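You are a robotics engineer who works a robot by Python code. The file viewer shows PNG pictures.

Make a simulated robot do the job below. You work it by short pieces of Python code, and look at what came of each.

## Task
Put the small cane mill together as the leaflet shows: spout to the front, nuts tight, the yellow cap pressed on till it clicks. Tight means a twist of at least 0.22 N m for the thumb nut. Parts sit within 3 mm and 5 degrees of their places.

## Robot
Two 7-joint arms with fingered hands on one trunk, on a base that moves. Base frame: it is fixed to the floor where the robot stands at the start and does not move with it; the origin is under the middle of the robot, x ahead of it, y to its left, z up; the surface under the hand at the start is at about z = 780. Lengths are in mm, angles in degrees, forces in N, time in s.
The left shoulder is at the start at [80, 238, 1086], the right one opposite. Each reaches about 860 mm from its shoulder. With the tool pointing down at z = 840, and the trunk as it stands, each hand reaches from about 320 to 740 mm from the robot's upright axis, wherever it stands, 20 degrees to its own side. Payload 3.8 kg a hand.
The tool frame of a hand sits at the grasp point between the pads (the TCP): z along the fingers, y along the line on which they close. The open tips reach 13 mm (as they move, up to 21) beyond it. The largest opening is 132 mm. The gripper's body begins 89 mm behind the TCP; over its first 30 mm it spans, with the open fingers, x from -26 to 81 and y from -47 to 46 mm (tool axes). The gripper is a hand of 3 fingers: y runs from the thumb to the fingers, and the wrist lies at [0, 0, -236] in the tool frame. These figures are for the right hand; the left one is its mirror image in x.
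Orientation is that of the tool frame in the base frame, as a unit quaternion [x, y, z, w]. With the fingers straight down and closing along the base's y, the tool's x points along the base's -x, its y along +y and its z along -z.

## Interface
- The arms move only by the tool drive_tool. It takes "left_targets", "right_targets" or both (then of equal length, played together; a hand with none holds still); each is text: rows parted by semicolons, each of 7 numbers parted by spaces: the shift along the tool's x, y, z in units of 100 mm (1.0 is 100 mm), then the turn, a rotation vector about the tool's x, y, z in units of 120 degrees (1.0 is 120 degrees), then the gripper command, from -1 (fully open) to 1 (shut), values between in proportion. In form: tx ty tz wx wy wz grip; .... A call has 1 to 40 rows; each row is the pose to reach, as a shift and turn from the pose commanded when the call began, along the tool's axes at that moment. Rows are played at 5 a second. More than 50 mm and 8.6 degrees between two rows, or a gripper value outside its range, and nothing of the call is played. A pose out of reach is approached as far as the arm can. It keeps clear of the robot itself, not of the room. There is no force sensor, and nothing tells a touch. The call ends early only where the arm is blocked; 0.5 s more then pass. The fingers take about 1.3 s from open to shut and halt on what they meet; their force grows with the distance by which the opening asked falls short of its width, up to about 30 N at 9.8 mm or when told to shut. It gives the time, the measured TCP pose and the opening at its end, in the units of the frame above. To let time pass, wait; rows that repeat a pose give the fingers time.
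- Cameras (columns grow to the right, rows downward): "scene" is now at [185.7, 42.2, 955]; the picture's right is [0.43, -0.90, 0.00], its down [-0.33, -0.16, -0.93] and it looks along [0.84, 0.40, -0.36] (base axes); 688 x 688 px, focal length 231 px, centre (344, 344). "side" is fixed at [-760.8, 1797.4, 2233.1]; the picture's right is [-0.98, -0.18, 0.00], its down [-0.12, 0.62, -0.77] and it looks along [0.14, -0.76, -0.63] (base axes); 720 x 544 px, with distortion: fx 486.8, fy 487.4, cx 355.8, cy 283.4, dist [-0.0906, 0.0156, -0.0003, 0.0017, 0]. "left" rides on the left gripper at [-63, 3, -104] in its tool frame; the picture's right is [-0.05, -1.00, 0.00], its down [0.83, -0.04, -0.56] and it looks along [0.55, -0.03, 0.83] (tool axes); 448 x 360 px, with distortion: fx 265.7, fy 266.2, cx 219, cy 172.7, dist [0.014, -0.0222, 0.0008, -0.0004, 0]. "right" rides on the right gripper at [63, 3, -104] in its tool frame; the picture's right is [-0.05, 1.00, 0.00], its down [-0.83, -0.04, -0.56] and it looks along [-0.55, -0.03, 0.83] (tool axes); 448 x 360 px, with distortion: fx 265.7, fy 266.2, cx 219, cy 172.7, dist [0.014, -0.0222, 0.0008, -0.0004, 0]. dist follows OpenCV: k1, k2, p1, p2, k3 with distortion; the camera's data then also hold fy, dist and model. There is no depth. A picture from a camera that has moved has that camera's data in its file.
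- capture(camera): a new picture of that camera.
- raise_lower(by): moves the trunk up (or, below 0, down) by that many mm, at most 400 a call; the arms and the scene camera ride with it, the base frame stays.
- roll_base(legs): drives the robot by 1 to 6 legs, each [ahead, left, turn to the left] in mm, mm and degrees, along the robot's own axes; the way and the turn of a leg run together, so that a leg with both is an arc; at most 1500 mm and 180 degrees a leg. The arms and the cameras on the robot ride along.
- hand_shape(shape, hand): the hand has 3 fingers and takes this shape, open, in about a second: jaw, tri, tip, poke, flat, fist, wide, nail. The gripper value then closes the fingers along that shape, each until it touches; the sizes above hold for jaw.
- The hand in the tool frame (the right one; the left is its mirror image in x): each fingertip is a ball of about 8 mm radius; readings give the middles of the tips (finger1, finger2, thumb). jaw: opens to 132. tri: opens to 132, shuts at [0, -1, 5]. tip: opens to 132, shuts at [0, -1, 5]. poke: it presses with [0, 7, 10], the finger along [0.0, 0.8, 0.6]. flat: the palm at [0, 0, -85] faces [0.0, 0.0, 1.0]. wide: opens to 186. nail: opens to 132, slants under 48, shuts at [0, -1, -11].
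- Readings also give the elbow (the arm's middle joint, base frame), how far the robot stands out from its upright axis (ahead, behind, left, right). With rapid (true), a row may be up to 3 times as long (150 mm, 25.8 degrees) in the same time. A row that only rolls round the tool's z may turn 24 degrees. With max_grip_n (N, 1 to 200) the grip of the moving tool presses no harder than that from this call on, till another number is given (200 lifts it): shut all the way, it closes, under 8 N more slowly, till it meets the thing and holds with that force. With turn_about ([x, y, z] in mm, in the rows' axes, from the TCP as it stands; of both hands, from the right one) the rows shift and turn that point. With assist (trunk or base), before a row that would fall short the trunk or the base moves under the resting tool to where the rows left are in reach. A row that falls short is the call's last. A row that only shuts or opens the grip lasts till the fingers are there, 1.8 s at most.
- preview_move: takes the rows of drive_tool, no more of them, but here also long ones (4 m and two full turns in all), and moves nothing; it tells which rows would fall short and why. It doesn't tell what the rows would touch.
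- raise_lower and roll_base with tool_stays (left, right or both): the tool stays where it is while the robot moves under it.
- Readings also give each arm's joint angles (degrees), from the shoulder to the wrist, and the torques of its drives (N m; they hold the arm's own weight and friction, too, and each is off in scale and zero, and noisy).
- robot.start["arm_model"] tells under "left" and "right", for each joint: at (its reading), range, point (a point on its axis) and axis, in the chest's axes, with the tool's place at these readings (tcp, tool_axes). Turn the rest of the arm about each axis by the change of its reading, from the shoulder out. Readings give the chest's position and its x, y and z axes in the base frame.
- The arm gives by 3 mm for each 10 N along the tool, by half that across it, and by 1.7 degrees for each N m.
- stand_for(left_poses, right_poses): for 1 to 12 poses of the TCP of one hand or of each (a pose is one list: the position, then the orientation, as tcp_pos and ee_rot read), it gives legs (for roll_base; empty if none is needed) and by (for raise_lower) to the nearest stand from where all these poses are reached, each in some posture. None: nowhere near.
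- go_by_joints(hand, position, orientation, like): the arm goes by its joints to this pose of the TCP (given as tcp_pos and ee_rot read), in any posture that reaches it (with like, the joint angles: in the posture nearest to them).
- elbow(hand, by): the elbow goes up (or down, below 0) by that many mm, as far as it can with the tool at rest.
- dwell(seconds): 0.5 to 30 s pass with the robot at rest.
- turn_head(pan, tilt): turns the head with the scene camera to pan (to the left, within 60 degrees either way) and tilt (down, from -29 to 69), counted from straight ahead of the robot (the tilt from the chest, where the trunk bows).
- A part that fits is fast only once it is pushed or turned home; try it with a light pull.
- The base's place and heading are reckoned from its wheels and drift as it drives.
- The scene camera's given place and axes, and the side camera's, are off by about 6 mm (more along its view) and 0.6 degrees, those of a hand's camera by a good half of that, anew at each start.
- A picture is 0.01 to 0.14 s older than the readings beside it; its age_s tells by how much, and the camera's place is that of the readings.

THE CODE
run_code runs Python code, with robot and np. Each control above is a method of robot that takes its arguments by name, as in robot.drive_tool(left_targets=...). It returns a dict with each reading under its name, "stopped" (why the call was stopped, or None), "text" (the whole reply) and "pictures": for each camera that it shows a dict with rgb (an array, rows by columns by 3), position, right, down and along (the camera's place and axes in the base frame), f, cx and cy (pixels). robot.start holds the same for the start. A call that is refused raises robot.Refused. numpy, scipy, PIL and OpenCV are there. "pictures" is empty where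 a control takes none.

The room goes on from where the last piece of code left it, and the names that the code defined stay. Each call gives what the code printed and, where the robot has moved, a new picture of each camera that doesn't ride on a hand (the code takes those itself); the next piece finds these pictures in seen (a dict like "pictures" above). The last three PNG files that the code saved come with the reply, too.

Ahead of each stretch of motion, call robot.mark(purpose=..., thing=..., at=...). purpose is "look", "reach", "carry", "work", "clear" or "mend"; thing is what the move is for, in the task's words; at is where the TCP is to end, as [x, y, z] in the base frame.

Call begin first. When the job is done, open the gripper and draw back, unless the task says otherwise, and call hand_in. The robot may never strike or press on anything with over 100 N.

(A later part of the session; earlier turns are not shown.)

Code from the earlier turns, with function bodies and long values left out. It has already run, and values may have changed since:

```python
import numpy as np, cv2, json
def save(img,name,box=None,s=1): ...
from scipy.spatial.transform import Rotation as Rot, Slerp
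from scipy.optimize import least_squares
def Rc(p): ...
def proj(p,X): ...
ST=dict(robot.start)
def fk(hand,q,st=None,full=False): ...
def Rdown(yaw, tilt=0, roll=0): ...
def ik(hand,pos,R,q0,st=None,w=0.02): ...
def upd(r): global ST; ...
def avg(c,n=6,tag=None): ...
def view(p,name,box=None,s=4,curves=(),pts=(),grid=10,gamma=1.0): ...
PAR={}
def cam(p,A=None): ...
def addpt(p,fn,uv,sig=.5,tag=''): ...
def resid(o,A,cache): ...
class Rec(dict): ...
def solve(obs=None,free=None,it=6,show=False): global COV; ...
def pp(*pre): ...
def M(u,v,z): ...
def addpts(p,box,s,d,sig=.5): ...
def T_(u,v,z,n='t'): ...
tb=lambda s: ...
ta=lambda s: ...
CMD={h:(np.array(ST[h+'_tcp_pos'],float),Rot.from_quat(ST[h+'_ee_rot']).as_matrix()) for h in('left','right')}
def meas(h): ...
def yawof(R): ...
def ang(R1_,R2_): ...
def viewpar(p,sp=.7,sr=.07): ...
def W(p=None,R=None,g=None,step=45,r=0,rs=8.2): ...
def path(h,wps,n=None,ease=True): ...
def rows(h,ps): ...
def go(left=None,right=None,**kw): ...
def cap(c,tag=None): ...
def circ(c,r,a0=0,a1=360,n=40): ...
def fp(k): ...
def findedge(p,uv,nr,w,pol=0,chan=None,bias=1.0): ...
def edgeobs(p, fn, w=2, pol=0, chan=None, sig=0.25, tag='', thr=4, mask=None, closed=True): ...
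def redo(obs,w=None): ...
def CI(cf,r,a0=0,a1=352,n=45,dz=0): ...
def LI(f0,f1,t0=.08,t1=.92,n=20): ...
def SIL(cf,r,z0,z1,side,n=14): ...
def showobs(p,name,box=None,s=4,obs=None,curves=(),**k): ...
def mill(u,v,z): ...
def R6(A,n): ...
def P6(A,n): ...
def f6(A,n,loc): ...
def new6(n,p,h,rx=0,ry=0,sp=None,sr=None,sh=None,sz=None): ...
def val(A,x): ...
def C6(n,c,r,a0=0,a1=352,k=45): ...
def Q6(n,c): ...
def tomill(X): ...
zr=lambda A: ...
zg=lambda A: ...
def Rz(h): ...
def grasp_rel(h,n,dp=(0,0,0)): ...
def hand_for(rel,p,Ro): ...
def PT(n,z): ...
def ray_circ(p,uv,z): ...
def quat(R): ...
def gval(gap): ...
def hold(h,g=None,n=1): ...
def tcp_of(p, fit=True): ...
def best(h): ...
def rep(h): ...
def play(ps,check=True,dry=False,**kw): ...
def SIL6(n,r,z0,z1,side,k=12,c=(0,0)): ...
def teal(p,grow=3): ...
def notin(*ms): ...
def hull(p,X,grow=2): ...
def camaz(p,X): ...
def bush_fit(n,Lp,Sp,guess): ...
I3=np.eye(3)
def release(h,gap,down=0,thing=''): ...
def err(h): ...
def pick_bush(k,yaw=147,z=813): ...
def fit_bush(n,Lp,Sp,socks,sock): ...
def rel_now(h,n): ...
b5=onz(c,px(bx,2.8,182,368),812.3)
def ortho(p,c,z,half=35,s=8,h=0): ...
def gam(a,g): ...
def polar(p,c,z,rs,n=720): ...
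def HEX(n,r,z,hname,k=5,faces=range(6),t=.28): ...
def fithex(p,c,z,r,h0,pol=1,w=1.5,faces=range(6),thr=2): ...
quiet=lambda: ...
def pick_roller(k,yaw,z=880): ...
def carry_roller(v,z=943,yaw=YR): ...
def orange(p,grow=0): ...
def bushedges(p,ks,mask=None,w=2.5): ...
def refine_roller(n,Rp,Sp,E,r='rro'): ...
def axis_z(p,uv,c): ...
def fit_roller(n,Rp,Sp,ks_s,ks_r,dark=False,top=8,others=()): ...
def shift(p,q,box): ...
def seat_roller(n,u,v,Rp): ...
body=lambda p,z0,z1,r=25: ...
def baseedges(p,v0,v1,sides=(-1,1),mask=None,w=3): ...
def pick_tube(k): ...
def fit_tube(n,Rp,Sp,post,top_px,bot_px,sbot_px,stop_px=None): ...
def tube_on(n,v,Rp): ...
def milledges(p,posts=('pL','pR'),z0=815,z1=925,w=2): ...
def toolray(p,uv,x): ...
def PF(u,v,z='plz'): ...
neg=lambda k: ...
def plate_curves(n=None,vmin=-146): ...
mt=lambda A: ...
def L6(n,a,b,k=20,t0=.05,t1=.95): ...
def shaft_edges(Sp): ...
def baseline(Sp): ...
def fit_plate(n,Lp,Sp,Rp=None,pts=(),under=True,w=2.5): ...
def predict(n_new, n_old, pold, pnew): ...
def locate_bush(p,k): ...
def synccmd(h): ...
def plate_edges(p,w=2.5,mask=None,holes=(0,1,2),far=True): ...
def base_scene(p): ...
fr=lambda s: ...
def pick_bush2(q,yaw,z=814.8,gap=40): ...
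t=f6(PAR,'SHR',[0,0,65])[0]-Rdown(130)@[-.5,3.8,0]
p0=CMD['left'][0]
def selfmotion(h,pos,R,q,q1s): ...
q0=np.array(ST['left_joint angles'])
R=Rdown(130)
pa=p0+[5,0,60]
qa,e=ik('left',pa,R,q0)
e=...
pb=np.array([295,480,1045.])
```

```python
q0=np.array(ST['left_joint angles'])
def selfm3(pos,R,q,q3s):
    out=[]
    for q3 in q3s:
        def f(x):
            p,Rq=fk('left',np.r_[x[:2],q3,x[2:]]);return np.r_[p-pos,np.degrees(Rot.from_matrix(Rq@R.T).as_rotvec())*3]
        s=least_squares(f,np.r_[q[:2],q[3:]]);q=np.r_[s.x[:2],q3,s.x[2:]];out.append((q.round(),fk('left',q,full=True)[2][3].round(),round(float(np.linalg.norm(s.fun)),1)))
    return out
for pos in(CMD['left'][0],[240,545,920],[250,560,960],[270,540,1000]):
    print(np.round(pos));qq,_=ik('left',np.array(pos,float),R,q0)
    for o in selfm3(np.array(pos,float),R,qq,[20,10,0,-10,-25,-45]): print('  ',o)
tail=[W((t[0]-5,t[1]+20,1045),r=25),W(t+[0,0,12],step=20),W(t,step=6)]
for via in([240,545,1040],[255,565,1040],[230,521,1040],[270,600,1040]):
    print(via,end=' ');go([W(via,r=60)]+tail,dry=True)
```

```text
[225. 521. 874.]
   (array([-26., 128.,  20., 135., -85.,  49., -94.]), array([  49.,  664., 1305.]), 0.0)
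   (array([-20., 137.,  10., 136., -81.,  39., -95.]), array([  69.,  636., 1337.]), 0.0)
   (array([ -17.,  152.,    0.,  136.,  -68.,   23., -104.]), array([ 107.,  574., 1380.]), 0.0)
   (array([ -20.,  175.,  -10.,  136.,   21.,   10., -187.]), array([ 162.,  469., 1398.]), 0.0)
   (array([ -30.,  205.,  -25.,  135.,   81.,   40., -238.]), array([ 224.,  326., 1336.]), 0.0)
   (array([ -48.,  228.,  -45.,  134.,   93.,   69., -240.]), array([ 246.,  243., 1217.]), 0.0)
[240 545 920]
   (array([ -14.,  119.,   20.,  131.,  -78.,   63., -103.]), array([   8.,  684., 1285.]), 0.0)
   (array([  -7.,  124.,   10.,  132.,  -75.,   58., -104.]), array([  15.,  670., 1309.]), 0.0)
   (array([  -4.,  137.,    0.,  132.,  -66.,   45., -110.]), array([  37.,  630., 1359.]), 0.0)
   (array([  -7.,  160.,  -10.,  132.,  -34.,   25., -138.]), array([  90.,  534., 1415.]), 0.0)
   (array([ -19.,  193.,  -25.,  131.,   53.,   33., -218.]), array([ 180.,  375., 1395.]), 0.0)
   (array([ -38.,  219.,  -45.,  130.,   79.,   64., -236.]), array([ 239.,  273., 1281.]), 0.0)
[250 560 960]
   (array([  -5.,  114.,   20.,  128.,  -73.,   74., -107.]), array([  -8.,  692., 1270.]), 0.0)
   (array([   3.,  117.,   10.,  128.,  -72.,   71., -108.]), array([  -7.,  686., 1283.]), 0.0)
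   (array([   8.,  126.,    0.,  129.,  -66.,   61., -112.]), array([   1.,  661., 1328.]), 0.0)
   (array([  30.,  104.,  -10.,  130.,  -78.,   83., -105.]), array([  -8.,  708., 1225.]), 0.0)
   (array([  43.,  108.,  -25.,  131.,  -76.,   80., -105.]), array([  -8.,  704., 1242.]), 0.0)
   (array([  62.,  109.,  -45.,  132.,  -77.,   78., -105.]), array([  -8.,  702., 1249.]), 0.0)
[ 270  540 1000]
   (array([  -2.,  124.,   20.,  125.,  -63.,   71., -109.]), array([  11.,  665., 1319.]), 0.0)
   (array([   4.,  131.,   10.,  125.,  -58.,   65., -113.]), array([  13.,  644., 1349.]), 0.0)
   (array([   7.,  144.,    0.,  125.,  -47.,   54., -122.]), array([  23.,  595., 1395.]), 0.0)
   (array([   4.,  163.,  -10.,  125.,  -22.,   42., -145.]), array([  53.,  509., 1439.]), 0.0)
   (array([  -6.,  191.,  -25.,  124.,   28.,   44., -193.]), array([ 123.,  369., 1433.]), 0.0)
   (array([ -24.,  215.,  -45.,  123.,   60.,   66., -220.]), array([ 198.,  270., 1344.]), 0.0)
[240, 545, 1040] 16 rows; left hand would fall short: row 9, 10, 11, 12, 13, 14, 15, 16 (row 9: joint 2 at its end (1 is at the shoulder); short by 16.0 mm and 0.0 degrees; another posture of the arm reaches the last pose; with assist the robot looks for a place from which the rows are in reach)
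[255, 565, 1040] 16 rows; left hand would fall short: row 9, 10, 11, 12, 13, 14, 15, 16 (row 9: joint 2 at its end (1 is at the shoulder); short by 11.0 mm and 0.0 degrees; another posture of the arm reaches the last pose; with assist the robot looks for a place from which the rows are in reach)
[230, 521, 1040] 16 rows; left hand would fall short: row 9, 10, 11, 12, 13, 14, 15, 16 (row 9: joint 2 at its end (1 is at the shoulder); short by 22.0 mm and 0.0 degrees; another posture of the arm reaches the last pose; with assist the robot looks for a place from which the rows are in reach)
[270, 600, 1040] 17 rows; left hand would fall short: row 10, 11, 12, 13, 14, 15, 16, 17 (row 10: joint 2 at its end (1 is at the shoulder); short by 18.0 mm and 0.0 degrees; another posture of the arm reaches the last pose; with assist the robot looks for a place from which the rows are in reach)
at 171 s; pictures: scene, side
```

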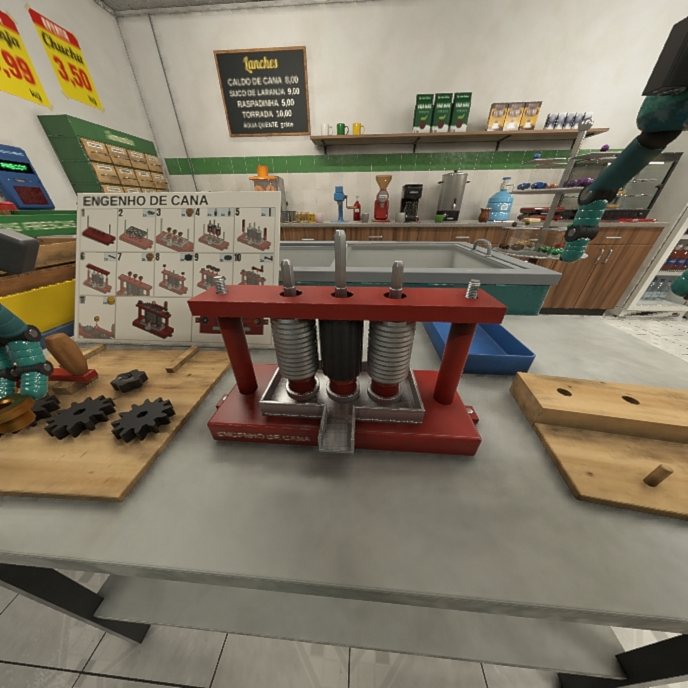

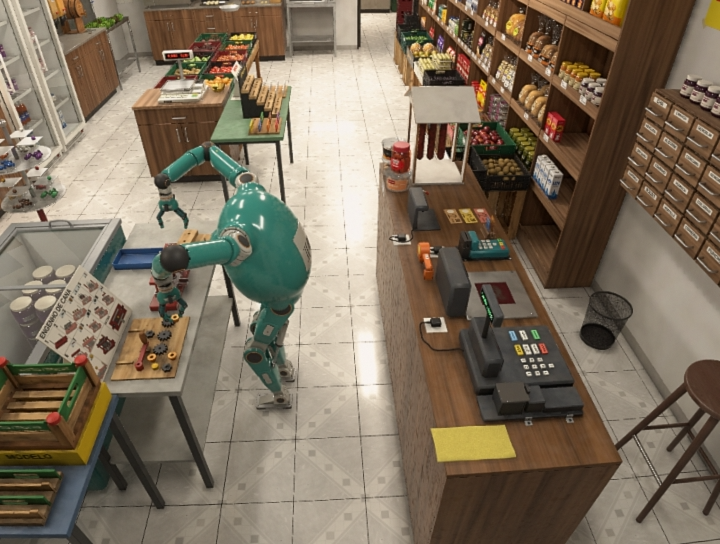

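```python
go([W((245,545,1020),step=40)])
done=False
for pb,like in(([330,400,1060],[110,76,-68,122,-68,95,-77]),([300,480,1060],[100,92,-65,126,-66,93,-90]),([270,520,1050],[70,100,-40,128,-70,90,-100]),([250,550,1030],[55,105,-35,128,-72,85,-105])):
    try:
        r=upd(robot.go_by_joints(hand='left',position=pb,orientation=quat(R),like=like));done=True;break
    except robot.Refused as e: print(pb,e)
if done: CMD['left']=(np.array(pb,float),R);rep('left');print(ST['left_fingertips'],ST['left_elbow'])
```

```text
left cmd [ 245.  545. 1020.] yaw 130.0 d [ 0.2 -2.2  4.7] fk [ 1.2 -3.1  4.2] rot [ 0.1 -0.4 -0.4] gap 25.2 q [1, 111, 30, 128, -66, 88, -104] t 172.5
[330, 400, 1060] it found no way there; nothing moved
[300, 480, 1060] it found no way there; nothing moved
left cmd [ 270.  520. 1050.] yaw 130.0 d [-0.1 -0.2 -0.5] fk [-0.2  1.  -1.1] rot [-0.   0.3  0.2] gap 25.2 q [76, 98, -36, 128, -67, 99, -96] t 175.6
[[-11.9, 19.3, 4.9], [12.1, 19.7, 5.0], [-0.3, -19.9, 4.1]] [42.8, 706.9, 1231.0]
at 176 s; pictures: scene, side
```

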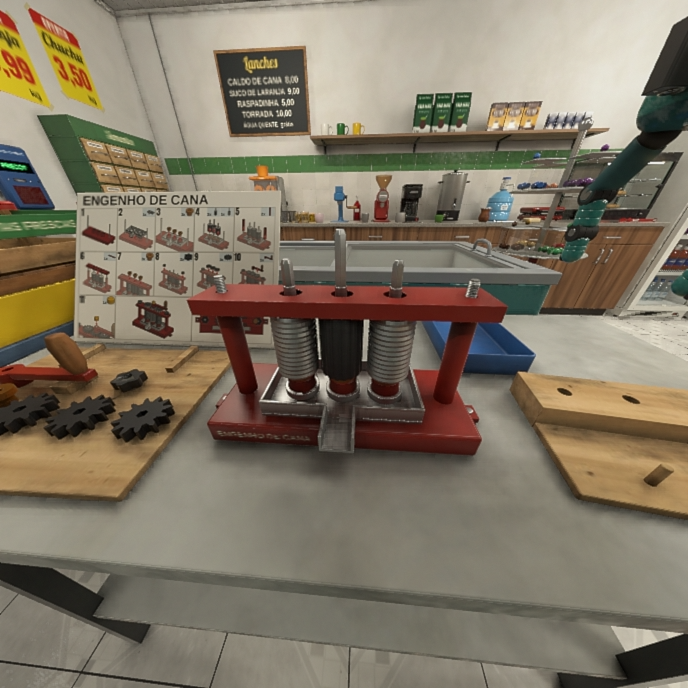

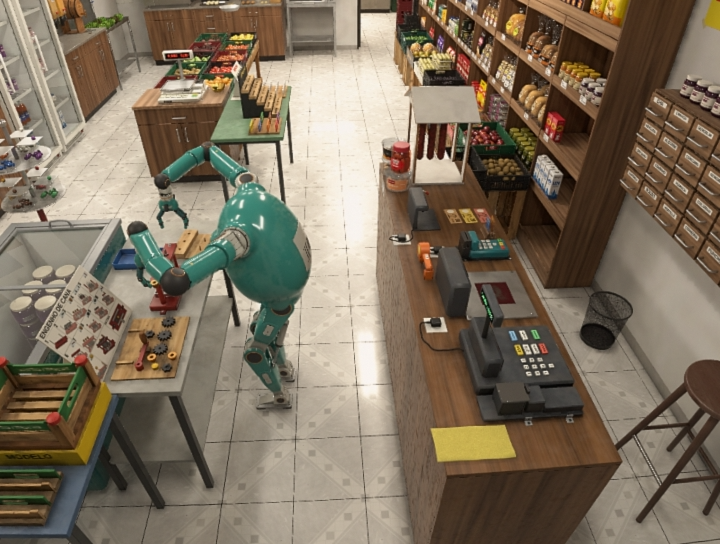

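```python
go([W((t[0]-5,t[1]+20,1045),r=25),W(t+[0,0,12],step=20),W(t,step=6)])
L30=avg('left',3,'a');S45=avg('scene',4,'a')
def fit_topbush(n,Lp,Sp,k,free_holes=(0,1,2)):
    p,R=tcp_of(Lp,False);new6(n,p+R@[0,3.8,2.2],0,sr=2,sh=.001,sz=2)
    viewpar(Lp);viewpar(Sp,1,.1)
    tl=teal(Lp,2);ts=teal(Sp,2)
    e=edgeobs(Lp,C6(n,(0,0,0),'bri'),8,1,tag='hole')
    with quiet(): solve(e,free=lambda s:s in(n+'x',n+'y'))
    E=edgeobs(Lp,C6(n,(0,0,0),'br',k=60),3,0,mask=notin(tl),tag='flange')+edgeobs(Lp,C6(n,(0,0,0),'bri'),2,1,tag='hole')
    for sd in(-1,1): E+=edgeobs(Sp,SIL6(n,'bbr',-21,-12,sd),3,closed=False,tag='body',mask=notin(ts),chan=[1,0,-1])
    azs=camaz(Sp,P6(PAR,n));E+=edgeobs(Sp,C6(n,(0,0,-24),9.7,azs-50,azs+50,10),3,0,tag='bottom',mask=notin(ts),chan=[1,0,-1],sig=.5)
    E+=plate_edges(Sp,2.5,notin(ts),holes=free_holes)+base_scene(Sp)
    hb=hull(Lp,np.r_[f6(PAR,n,circ([0,0,0],17)),f6(PAR,n,circ([0,0,-8],17)),f6(PAR,n,circ([0,0,-24],11))],3)
    sh=[hull(Lp,np.r_[f6(PAR,'SH'+j,circ([0,0,0],6.5)),f6(PAR,'SH'+j,circ([0,0,56 if j=='M' else 32],6.5))],3) for j in 'LMR']
    E+=plate_edges(Lp,4,notin(teal(Lp,4),hb,*sh),holes=free_holes)
    fr=lambda s:s.startswith((n,'v%d_'%Lp['id'],'v%d_'%Sp['id']))
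    solve(E,fr);redo(E,1.5);solve(E,fr);pp(n);print(tomill(f6(PAR,n,[[0,0,0],[0,0,-24]])),'tip',tomill(f6(PAR,'SH'+k,[0,0,55 if k=='M' else 31.5])))
    u,v=proj(cam(Sp),P6(PAR,n))[0].astype(int)
    b=showobs(Lp,None,(110,20,330,240),2.7,obs=E);c=showobs(Sp,None,(u-60,v-20,u+60,v+112),4.5,obs=E)
    save(np.hstack([b[:594],c[:594]]),'a.png');return E
E=fit_topbush('B4',L30,S45,'R')
```

```text
left cmd [ 403.4  214.1 1007. ] yaw 130.0 d [ 0.3 -1.7  0.2] fk [ 1.4 -1.3 -0.3] rot [-0.   0.3  0.2] gap 25.0 q [109, 38, -68, 100, -81, 96, -63] t 178.4
median abs px 0.18
median abs px 0.18
B4x=406.62(0.12)  B4y=214.12(0.11)  B4z=1007.88(0.17)  B4h=-0.00(0.00)  B4rx=-0.75(0.40)  B4ry=-0.85(0.64)
[[  -0.86  -54.29 1007.88]
 [  -0.59  -54.68  983.88]] tip [[ -0.45 -52.48 973.5 ]]
at 178 s; pictures: scene, side, a.png
```

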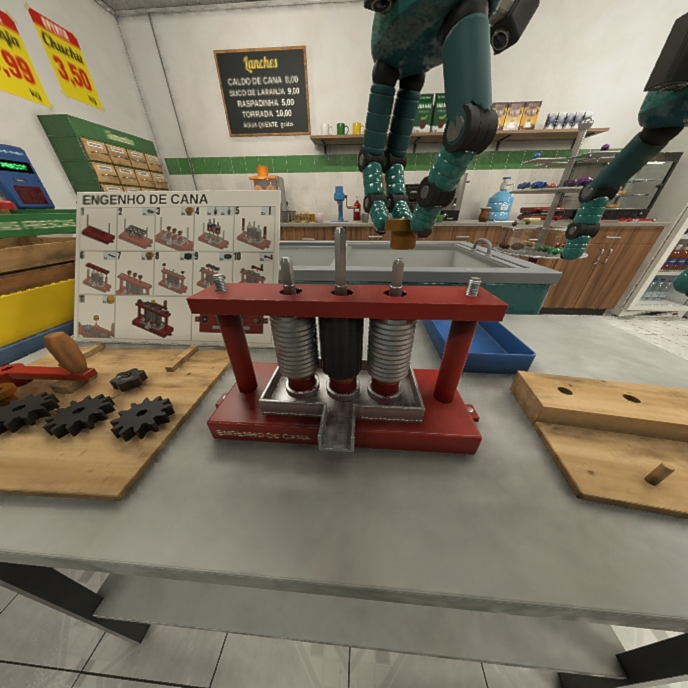

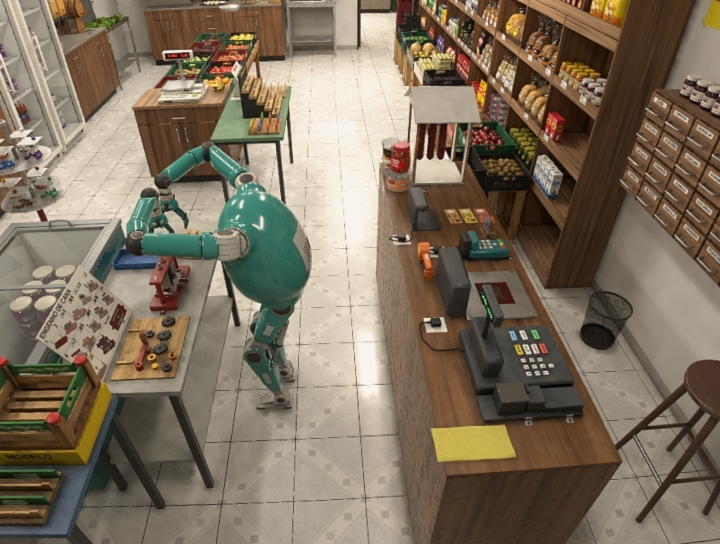

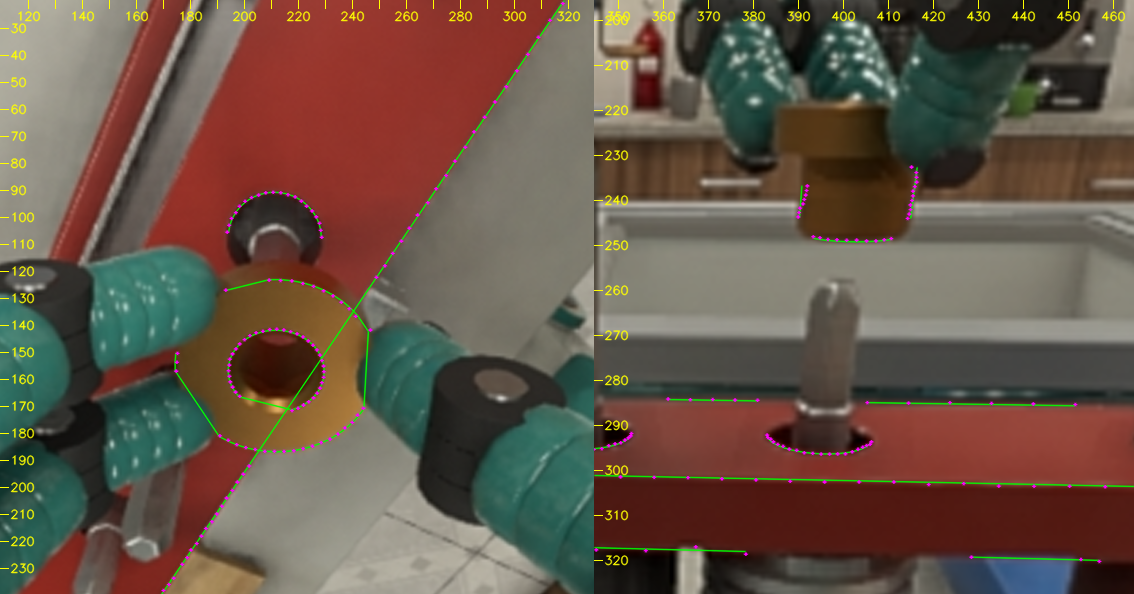

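```python
def seat_topbush(n,k,Lp):
    rel=grasp_rel('left',n);e0=err('left');zt=55 if k=='M' else 31.5
    tip=f6(PAR,'SH'+k,[0,0,zt])[0];hole=f6(PAR,'PL',[0,{'L':1,'M':0,'R':-1}[k]*PAR['md'],0])[0]
    dz=best('left')[2]-P6(PAR,n)[2];zend=max(942.3+13.6-dz,950.3);print('flange top ends at %.1f'%zend)
    at=lambda c,z,f:hand_for(rel,np.array([c[0],c[1],z])+f*e0,I3)
    mid=.3*tip+.7*hole
    go([W(*at(tip,tip[2]+27,.4),step=3.5),W(*at(tip,tip[2]+16,.6),step=4),W(*at(mid,969,.8),step=7)],check=False)
    q=avg('left',2,'a');s=shift(Lp,q,(185,128,240,184));e=err('left');print('slip',s,e)
    if max(abs(s[0]),abs(s[1]))>3 or e[2]>2: print('HOLD');return
    go([W(*hand_for(rel,np.array([mid[0],mid[1],zend])+e0-.7*e*[1,1,0],I3),step=3)],check=False)
    q=avg('left',2,'a');s=shift(Lp,q,(185,128,240,184));print('slip',s,err('left'));Sp=avg('scene',2,'a')
    u,v=proj(cam(Sp),hole)[0].astype(int)
    save(np.hstack([view(cam(q),None,(140,80,300,230),3,grid=20),view(cam(Sp),None,(u-50,v-60,u+50,v+30),5)]),'a.png')
seat_topbush('B4','R',L30)
```

```text
flange top ends at 956.9
left cmd [403.8 214.9 968.1] yaw 130.0 d [ 0.5 -0.2  0.8] fk [ 1.6 -0.   0.5] rot [-0.   0.2  0.2] gap 24.7 q [106, 37, -70, 100, -85, 94, -63] t 180.6
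slip (np.int64(1), np.int64(-3), 0.64) [ 1.06 -0.11  0.63]
left cmd [403.2 214.7 955.9] yaw 130.0 d [ 2.5 -0.5  0.2] fk [ 2.2 -0.5 -0.6] rot [-0.1  0.1  0.2] gap 24.7 q [104, 36, -71, 100, -86, 93, -63] t 182.1
slip (np.int64(0), np.int64(-1), 0.73) [ 2.32 -0.46 -0.22]
at 182 s; pictures: scene, side, a.png
```

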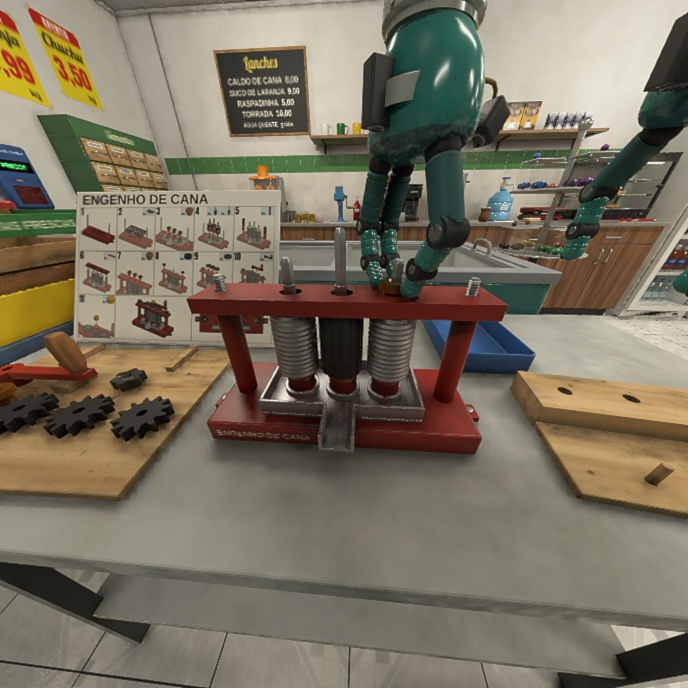

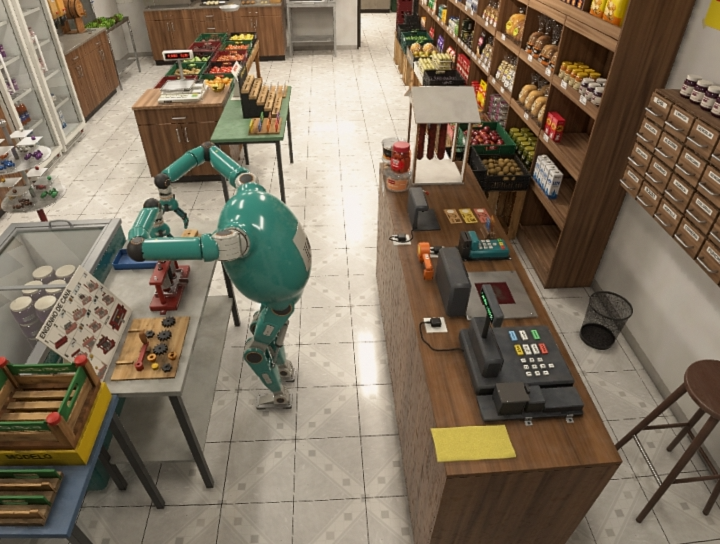

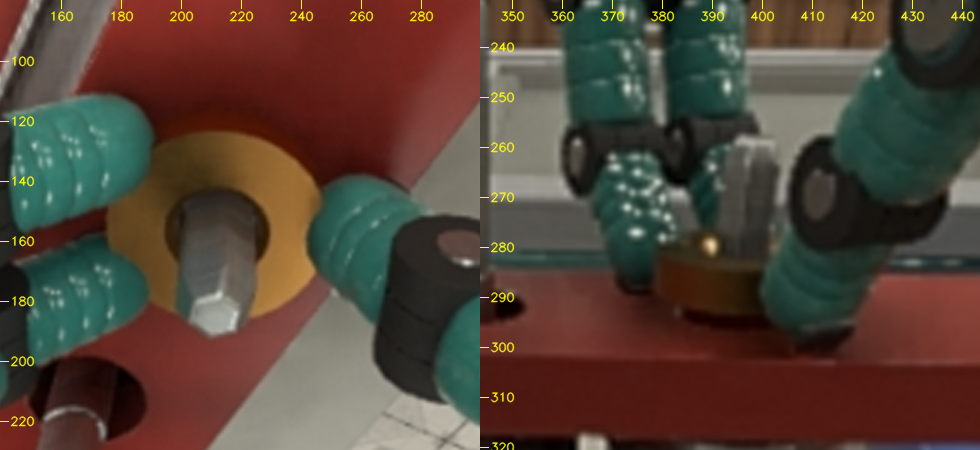

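```python
release('left',44,0,'fourth bush')
L31=avg('left',3,'a');S46=avg('scene',3,'a')
hole=f6(PAR,'PL',[0,-PAR['md'],0])[0];u,v=proj(cam(S46),hole)[0].astype(int)
save(np.hstack([view(cam(L31),None,(140,80,300,230),3,grid=20,curves=[circ(hole+[0,0,8],16.6)]),view(cam(S46),None,(u-50,v-60,u+50,v+30),5,curves=[circ(hole+[0,0,8],16.6)])]),'a.png')
p0=CMD['left'][0];bb=b5-3*Rdown(125)[:,1]
wps=[W(p0+[0,0,30],step=20),W(p0+[0,3,85],r=30),W((345,470,1030),r=100),W((250,650,960),125,r=70),W((bb[0],bb[1],875),r=30),W((bb[0],bb[1],832),step=14)]
go(wps+[W((bb[0],bb[1],815)),W((bb[0],bb[1],875),r=30),W((260,640,980),r=70),W((345,470,1050),r=100),W((394,267,1050))],dry=True)
```

```text
left cmd [403.2 214.7 955.9] yaw 130.0 d [2.2 0.  0.3] fk [ 2.   0.6 -0.5] rot [ 0.1 -0.1  0.2] gap 48.2 q [104, 36, -71, 100, -86, 93, -63] t 183.6
33 rows; every row is in reach
at 184 s; pictures: scene, side, a.png
```

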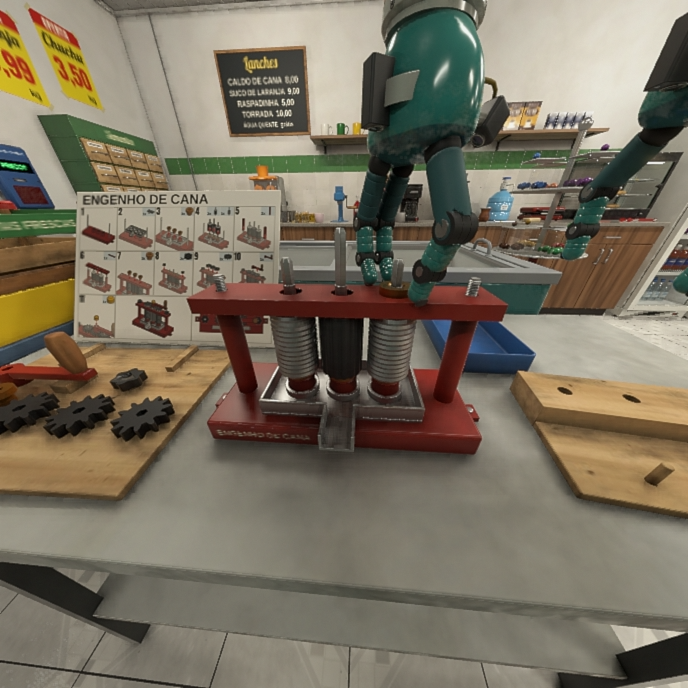

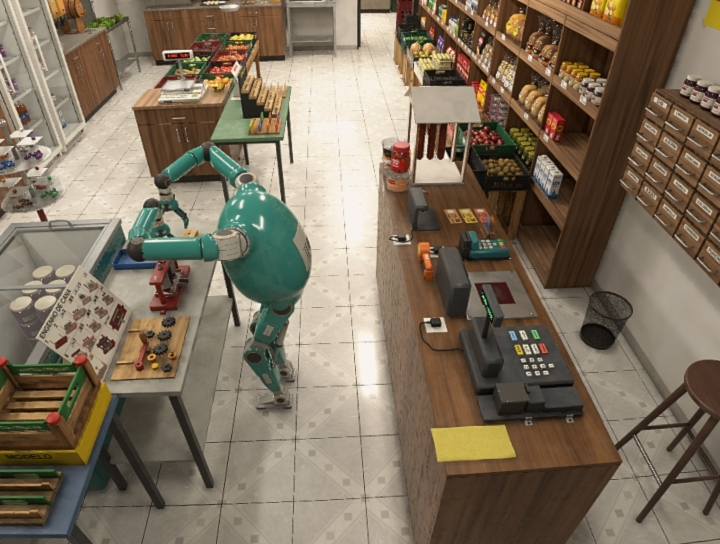

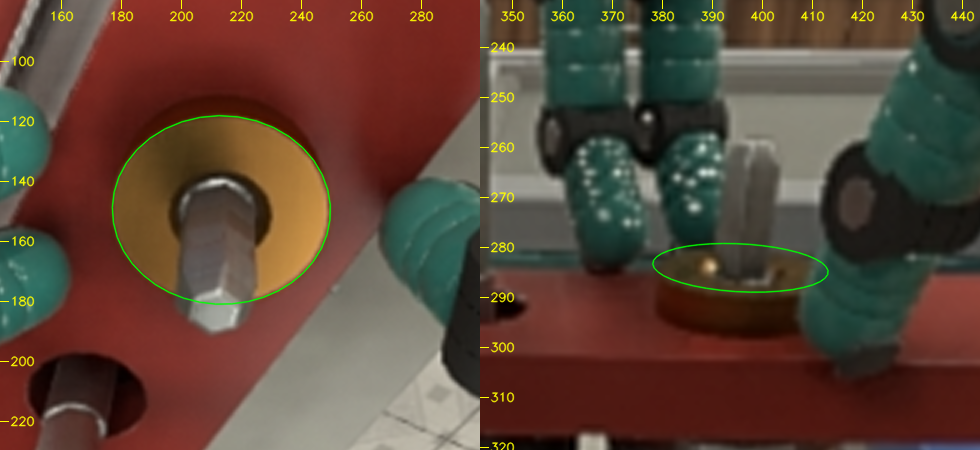

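```python
robot.mark(purpose='reach',thing='fifth bush',at=[bb[0],bb[1],815])
go(wps,check=False)
L32=avg('left',3,'a');PAR['b5x'],PAR['b5y']=b5[:2]
q=locate_bush(L32,'b5')
view(cam(L32),'a.png',(0,0,340,260),2.5,grid=20,curves=[circ(q,16.5),circ(q,7.9)],pts=[fp(k) for k in('b6','cp','n2','ck','g3')]);
```

```text
left cmd [179.6 671.3 832. ] yaw 125.0 d [-1.3  1.   0.3] fk [-2.   0.7 -1. ] rot [-0.2  0.2  0.1] gap 44.7 q [62, 118, -83, 125, -86, 49, -132] t 188.0
b5 [181.31 672.34 812.42] was [182.04 672.98 812.42]
at 188 s; pictures: scene, side, a.png
```

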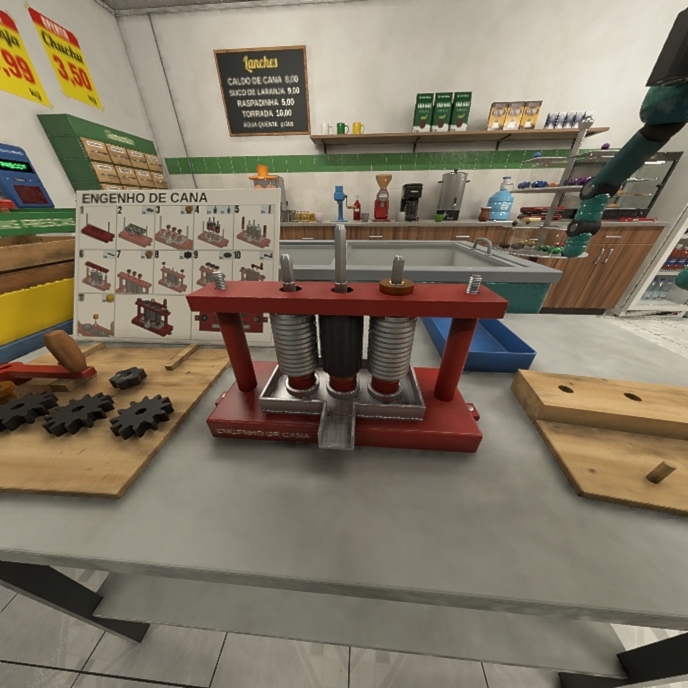

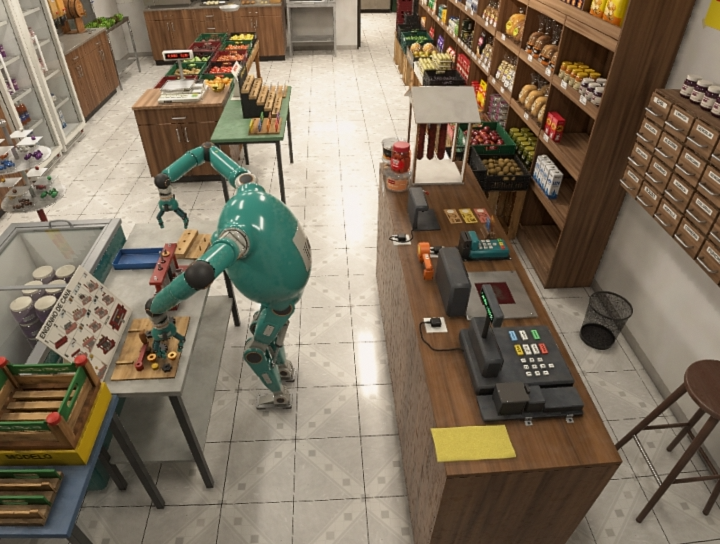

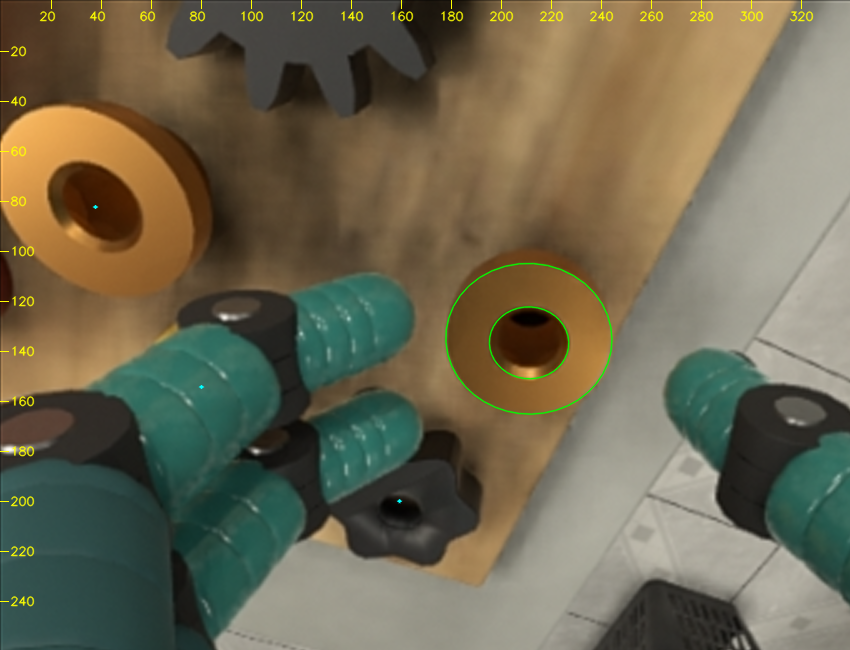

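```python
pick_bush2(q,125,815.8)
t=f6(PAR,'SHM',[0,0,87])[0]-Rdown(130)@[-.5,3.8,0];p0=CMD['left'][0]
robot.mark(purpose='carry',thing='fifth bush',at=(t-[0,0,73]).tolist())
go([W(p0+[0,0,60],step=22,r=25),W((260,640,985),130,r=70),W((345,470,1055),r=100),W((t[0]-5,t[1]+18,1058),r=20),W(t+[0,0,10],step=18),W(t,step=5)])
L33=avg('left',3,'a');S47=avg('scene',4,'a')
E=fit_topbush('B5',L33,S47,'M',(0,1))
```

```text
left cmd [179.9 670.1 816. ] yaw 125.0 d [-0.4 -0.8 -1.8] fk [-0.6  0.3 -1.2] rot [-0.2  0.2  0.1] gap 25.9 q [61, 116, -83, 124, -89, 47, -130] t 190.4
[[-11.8, 19.7, 5.2], [11.8, 19.6, 5.1], [0.1, -21.1, 4.0]]
left cmd [ 391.5  266.8 1029. ] yaw 130.0 d [ 1.1 -0.1  0. ] fk [0.4 0.2 0.2] rot [ 0.2 -0.2  0.1] gap 24.9 q [108, 47, -64, 106, -79, 99, -65] t 194.6
median abs px 0.18
median abs px 0.18
B5x=394.33(0.13)  B5y=266.89(0.12)  B5z=1029.42(0.17)  B5h=-0.00(0.00)  B5rx=-0.96(0.46)  B5ry=-0.16(0.63)
[[  -0.37   -0.1  1029.42]
 [  -0.4    -0.51 1005.42]] tip [[  0.47   1.5  997.  ]]
at 195 s; pictures: scene, side, a.png
```

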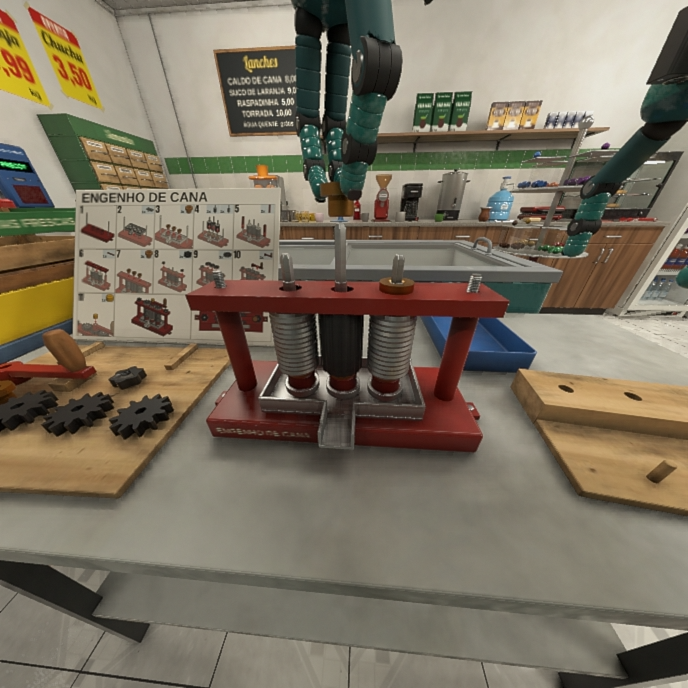

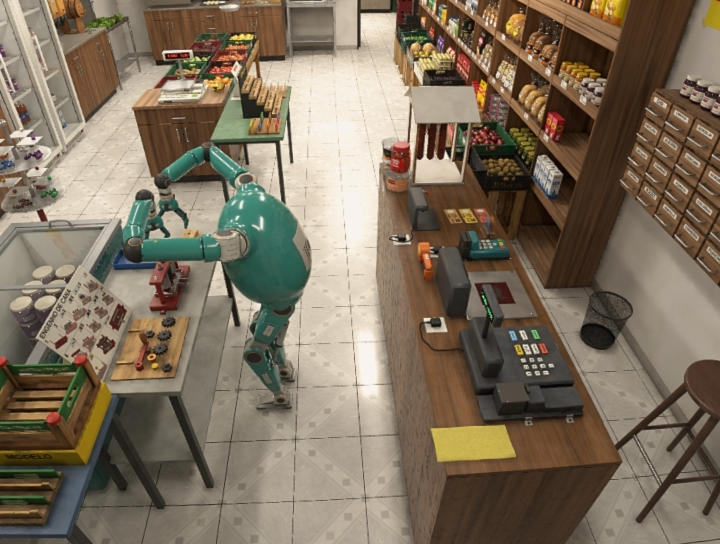

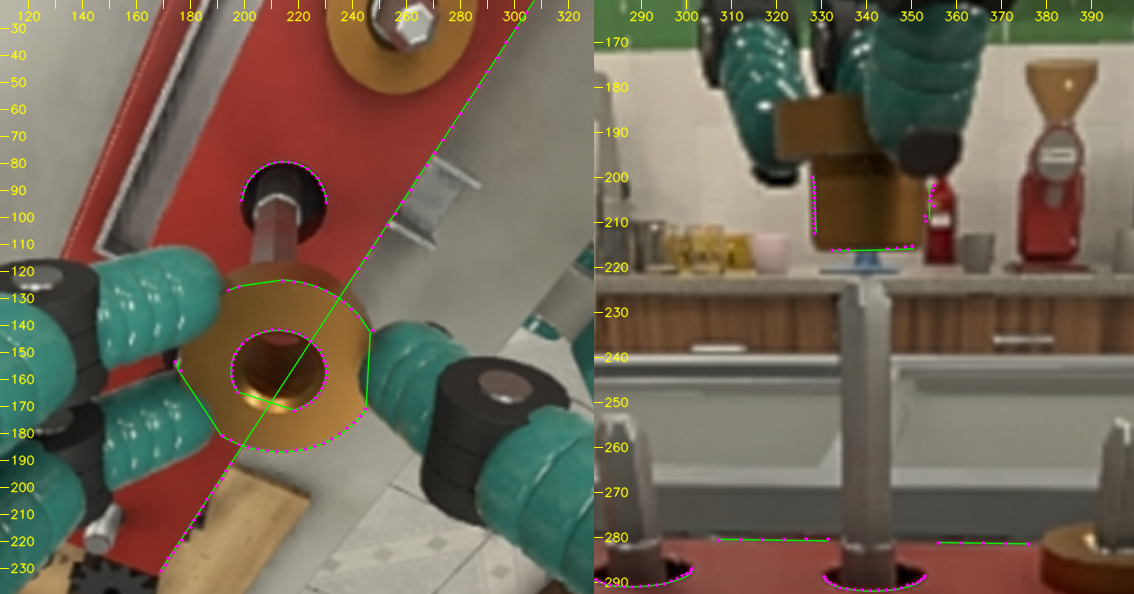

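```python
def seat_topbush(n,k,Lp):
    rel=grasp_rel('left',n);e0=err('left');zt=55 if k=='M' else 31.5
    tip=f6(PAR,'SH'+k,[0,0,zt])[0];hole=f6(PAR,'PL',[0,{'L':1,'M':0,'R':-1}[k]*PAR['md'],0])[0]
    dz=best('left')[2]-P6(PAR,n)[2];zend=max(942.3+13.6-dz,950.3);print('flange top ends at %.1f'%zend)
    at=lambda c,z,f:hand_for(rel,np.array([c[0],c[1],z])+f*e0,I3)
    mid=.25*tip+.75*hole
    go([W(*at(tip,tip[2]+27,.3),step=3.5),W(*at(tip,tip[2]+16,.5),step=4),W(*at(mid,969,.5),step=7)],check=False)
    q=avg('left',2,'a');s=shift(Lp,q,(190,120,240,140));e=err('left');print('slip',s,e)
    if max(abs(s[0]),abs(s[1]))>3 or e[2]>2: print('HOLD')
    else:
        go([W(*hand_for(rel,np.array([mid[0],mid[1],zend])+e0-e*[1,1,0],I3),step=3)],check=False)
        q=avg('left',2,'a');s=shift(Lp,q,(190,120,240,140));print('slip',s,err('left'))
    Sp=avg('scene',2,'a');u,v=proj(cam(Sp),hole)[0].astype(int)
    save(np.hstack([view(cam(q),None,(140,80,300,230),3,grid=20),view(cam(Sp),None,(u-50,v-60,u+50,v+30),5)]),'a.png')
seat_topbush('B5','M',L33)
```

```text
flange top ends at 956.2
left cmd [391.8 267.2 968.6] yaw 130.0 d [ 0.7  0.2 -1. ] fk [ 1.  -0.3 -0.9] rot [-0.1  0.1  0.1] gap 24.9 q [102, 46, -68, 108, -85, 94, -65] t 197.3
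slip (np.int64(0), np.int64(0), 0.89) [ 0.84 -0.07 -0.99]
left cmd [391.3 267.3 955.9] yaw 130.0 d [ 2.1 -0.   1.3] fk [ 1.3 -0.5  0. ] rot [-0.1 -0.   0.1] gap 24.5 q [101, 45, -69, 108, -86, 94, -65] t 198.7
slip (np.int64(1), np.int64(1), 0.87) [ 1.66 -0.27  0.66]
at 199 s; pictures: scene, side, a.png
```

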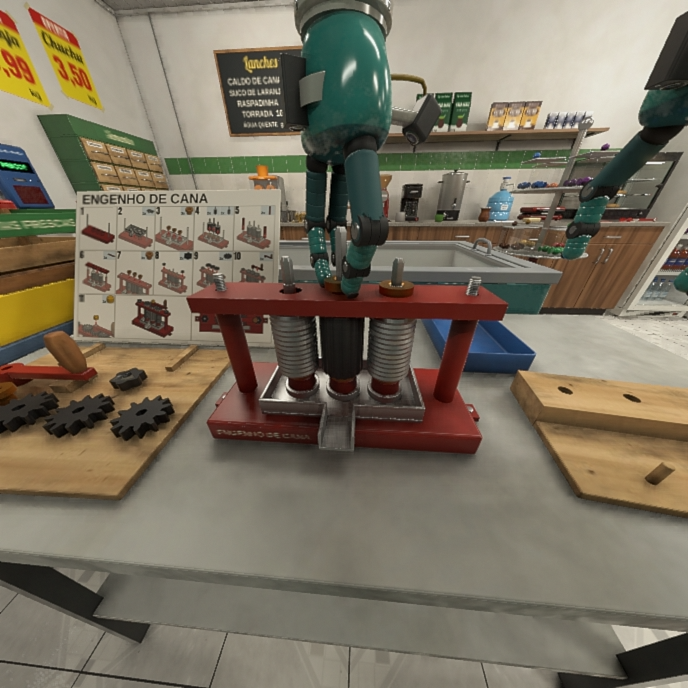

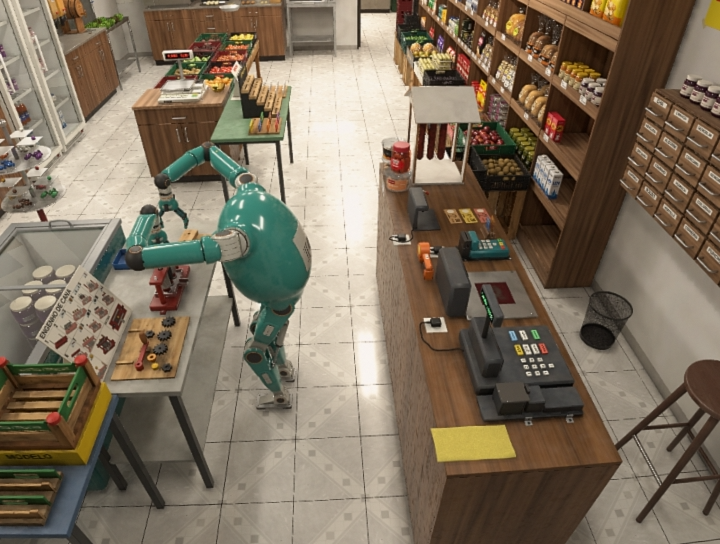

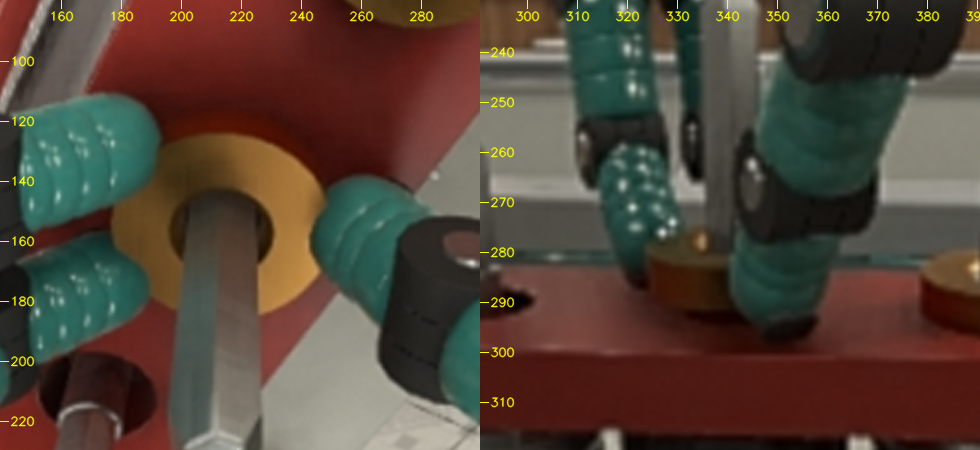

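```python
def check_top(k,name='b.png'):
    Lp=avg('left',3,'a');Sp=avg('scene',3,'a');hole=f6(PAR,'PL',[0,{'L':1,'M':0,'R':-1}[k]*PAR['md'],0])[0];u,v=proj(cam(Sp),hole)[0].astype(int)
    save(np.hstack([view(cam(Lp),None,(140,80,300,230),2,grid=20,curves=[circ(hole+[0,0,8],16.6)]),view(cam(Sp),None,(u-70,v-35,u+70,v+25),5,curves=[circ(hole+[0,0,8],16.6)])]),name);return Lp,Sp
release('left',44,0,'fifth bush')
L34,S48=check_top('M')
q6=locate_bush(L32,'b6');PAR['b6x'],PAR['b6y']=q6[:2]
p0=CMD['left'][0];bb=q6-3*Rdown(222)[:,1]
wps=[W(p0+[0,0,50],step=22),W(p0+[0,3,90],r=25),W((345,470,1035),170,r=100),W((bb[0],bb[1]-15,960),222,r=60,g=gval(42)),W((bb[0],bb[1],880),step=30),W((bb[0],bb[1],838),step=14)]
go(wps+[W((bb[0],bb[1],815)),W((bb[0],bb[1],920),r=30),W((330,520,1030),170,r=100),W((383,318,1030),140)],dry=True)
```

```text
left cmd [391.3 267.3 955.9] yaw 130.0 d [ 1.1 -0.8  1.6] fk [1.1 0.  0.2] rot [-0.1 -0.   0.1] gap 45.2 q [101, 45, -69, 109, -86, 94, -65] t 199.9
b6 [257.14 698.33 812.42] was [257.29 698.07 812.42]
35 rows; every row is in reach
at 200 s; pictures: scene, side, b.png
```

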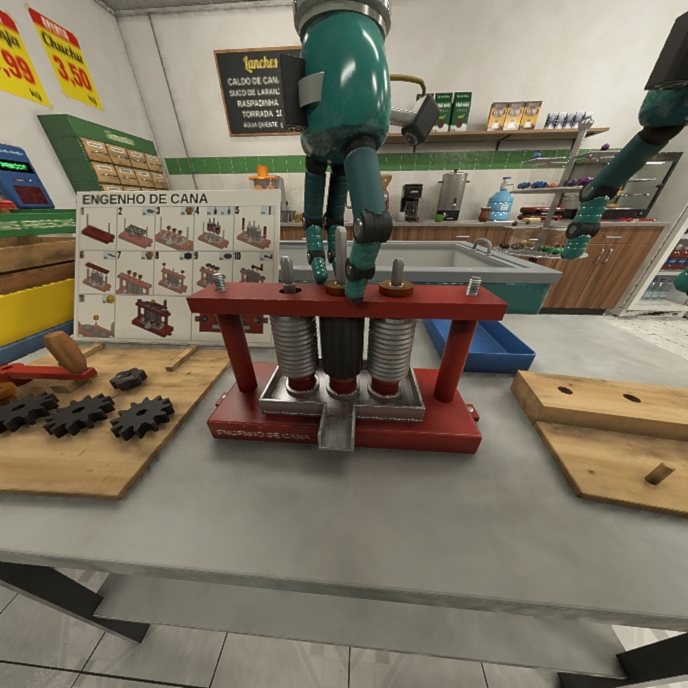

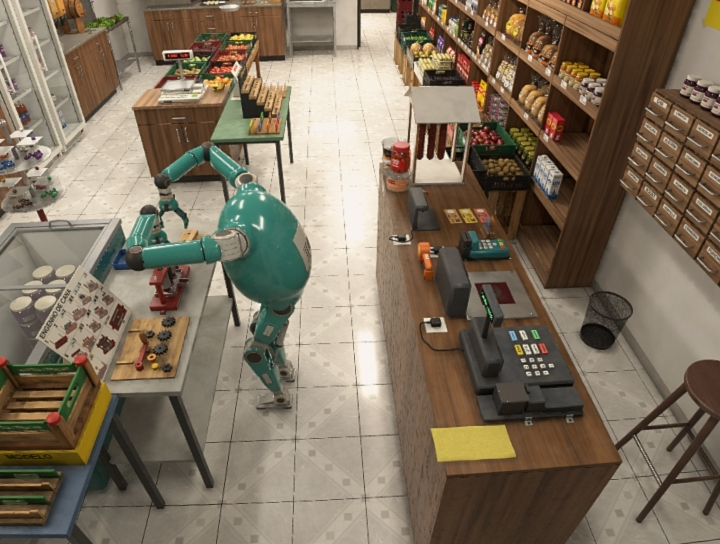

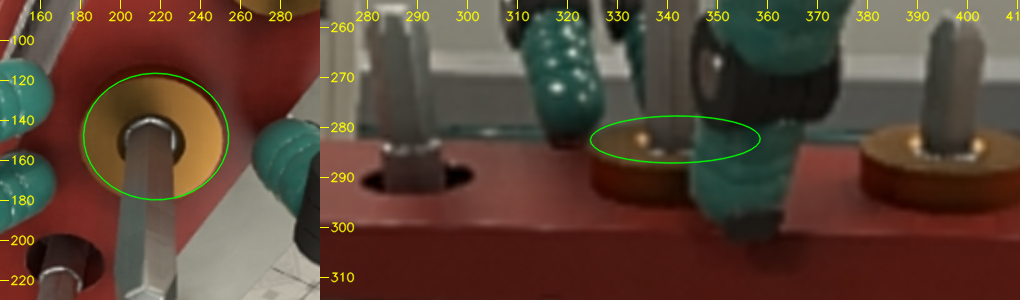

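```python
robot.mark(purpose='reach',thing='sixth bush',at=[bb[0],bb[1],815])
wps[-1]=W((bb[0],bb[1],850),step=14)
go(wps,check=False)
L35=avg('left',4,'a');q=locate_bush(L35,'b6')
view(cam(L35),'a.png',s=2,grid=20,curves=[circ(q,16.5),circ(q,7.9),circ(fp('cp'),11)],pts=[fp(k) for k in('cp','n2','ck','g3')]+[PT('hd','hdz')(PAR),PT('hd','hdb')(PAR)]);
```

```text
left cmd [259.2 696.1 850. ] yaw 222.0 d [-0.1 -0.9  0.3] fk [ 0.8 -0.4 -0.8] rot [-0.2 -0.2  0.1] gap 43.3 q [64, 108, -73, 110, -82, 60, -39] t 204.3
b6 [258.34 699.42 812.42] was [257.14 698.33 812.42]
at 204 s; pictures: scene, side, a.png
```

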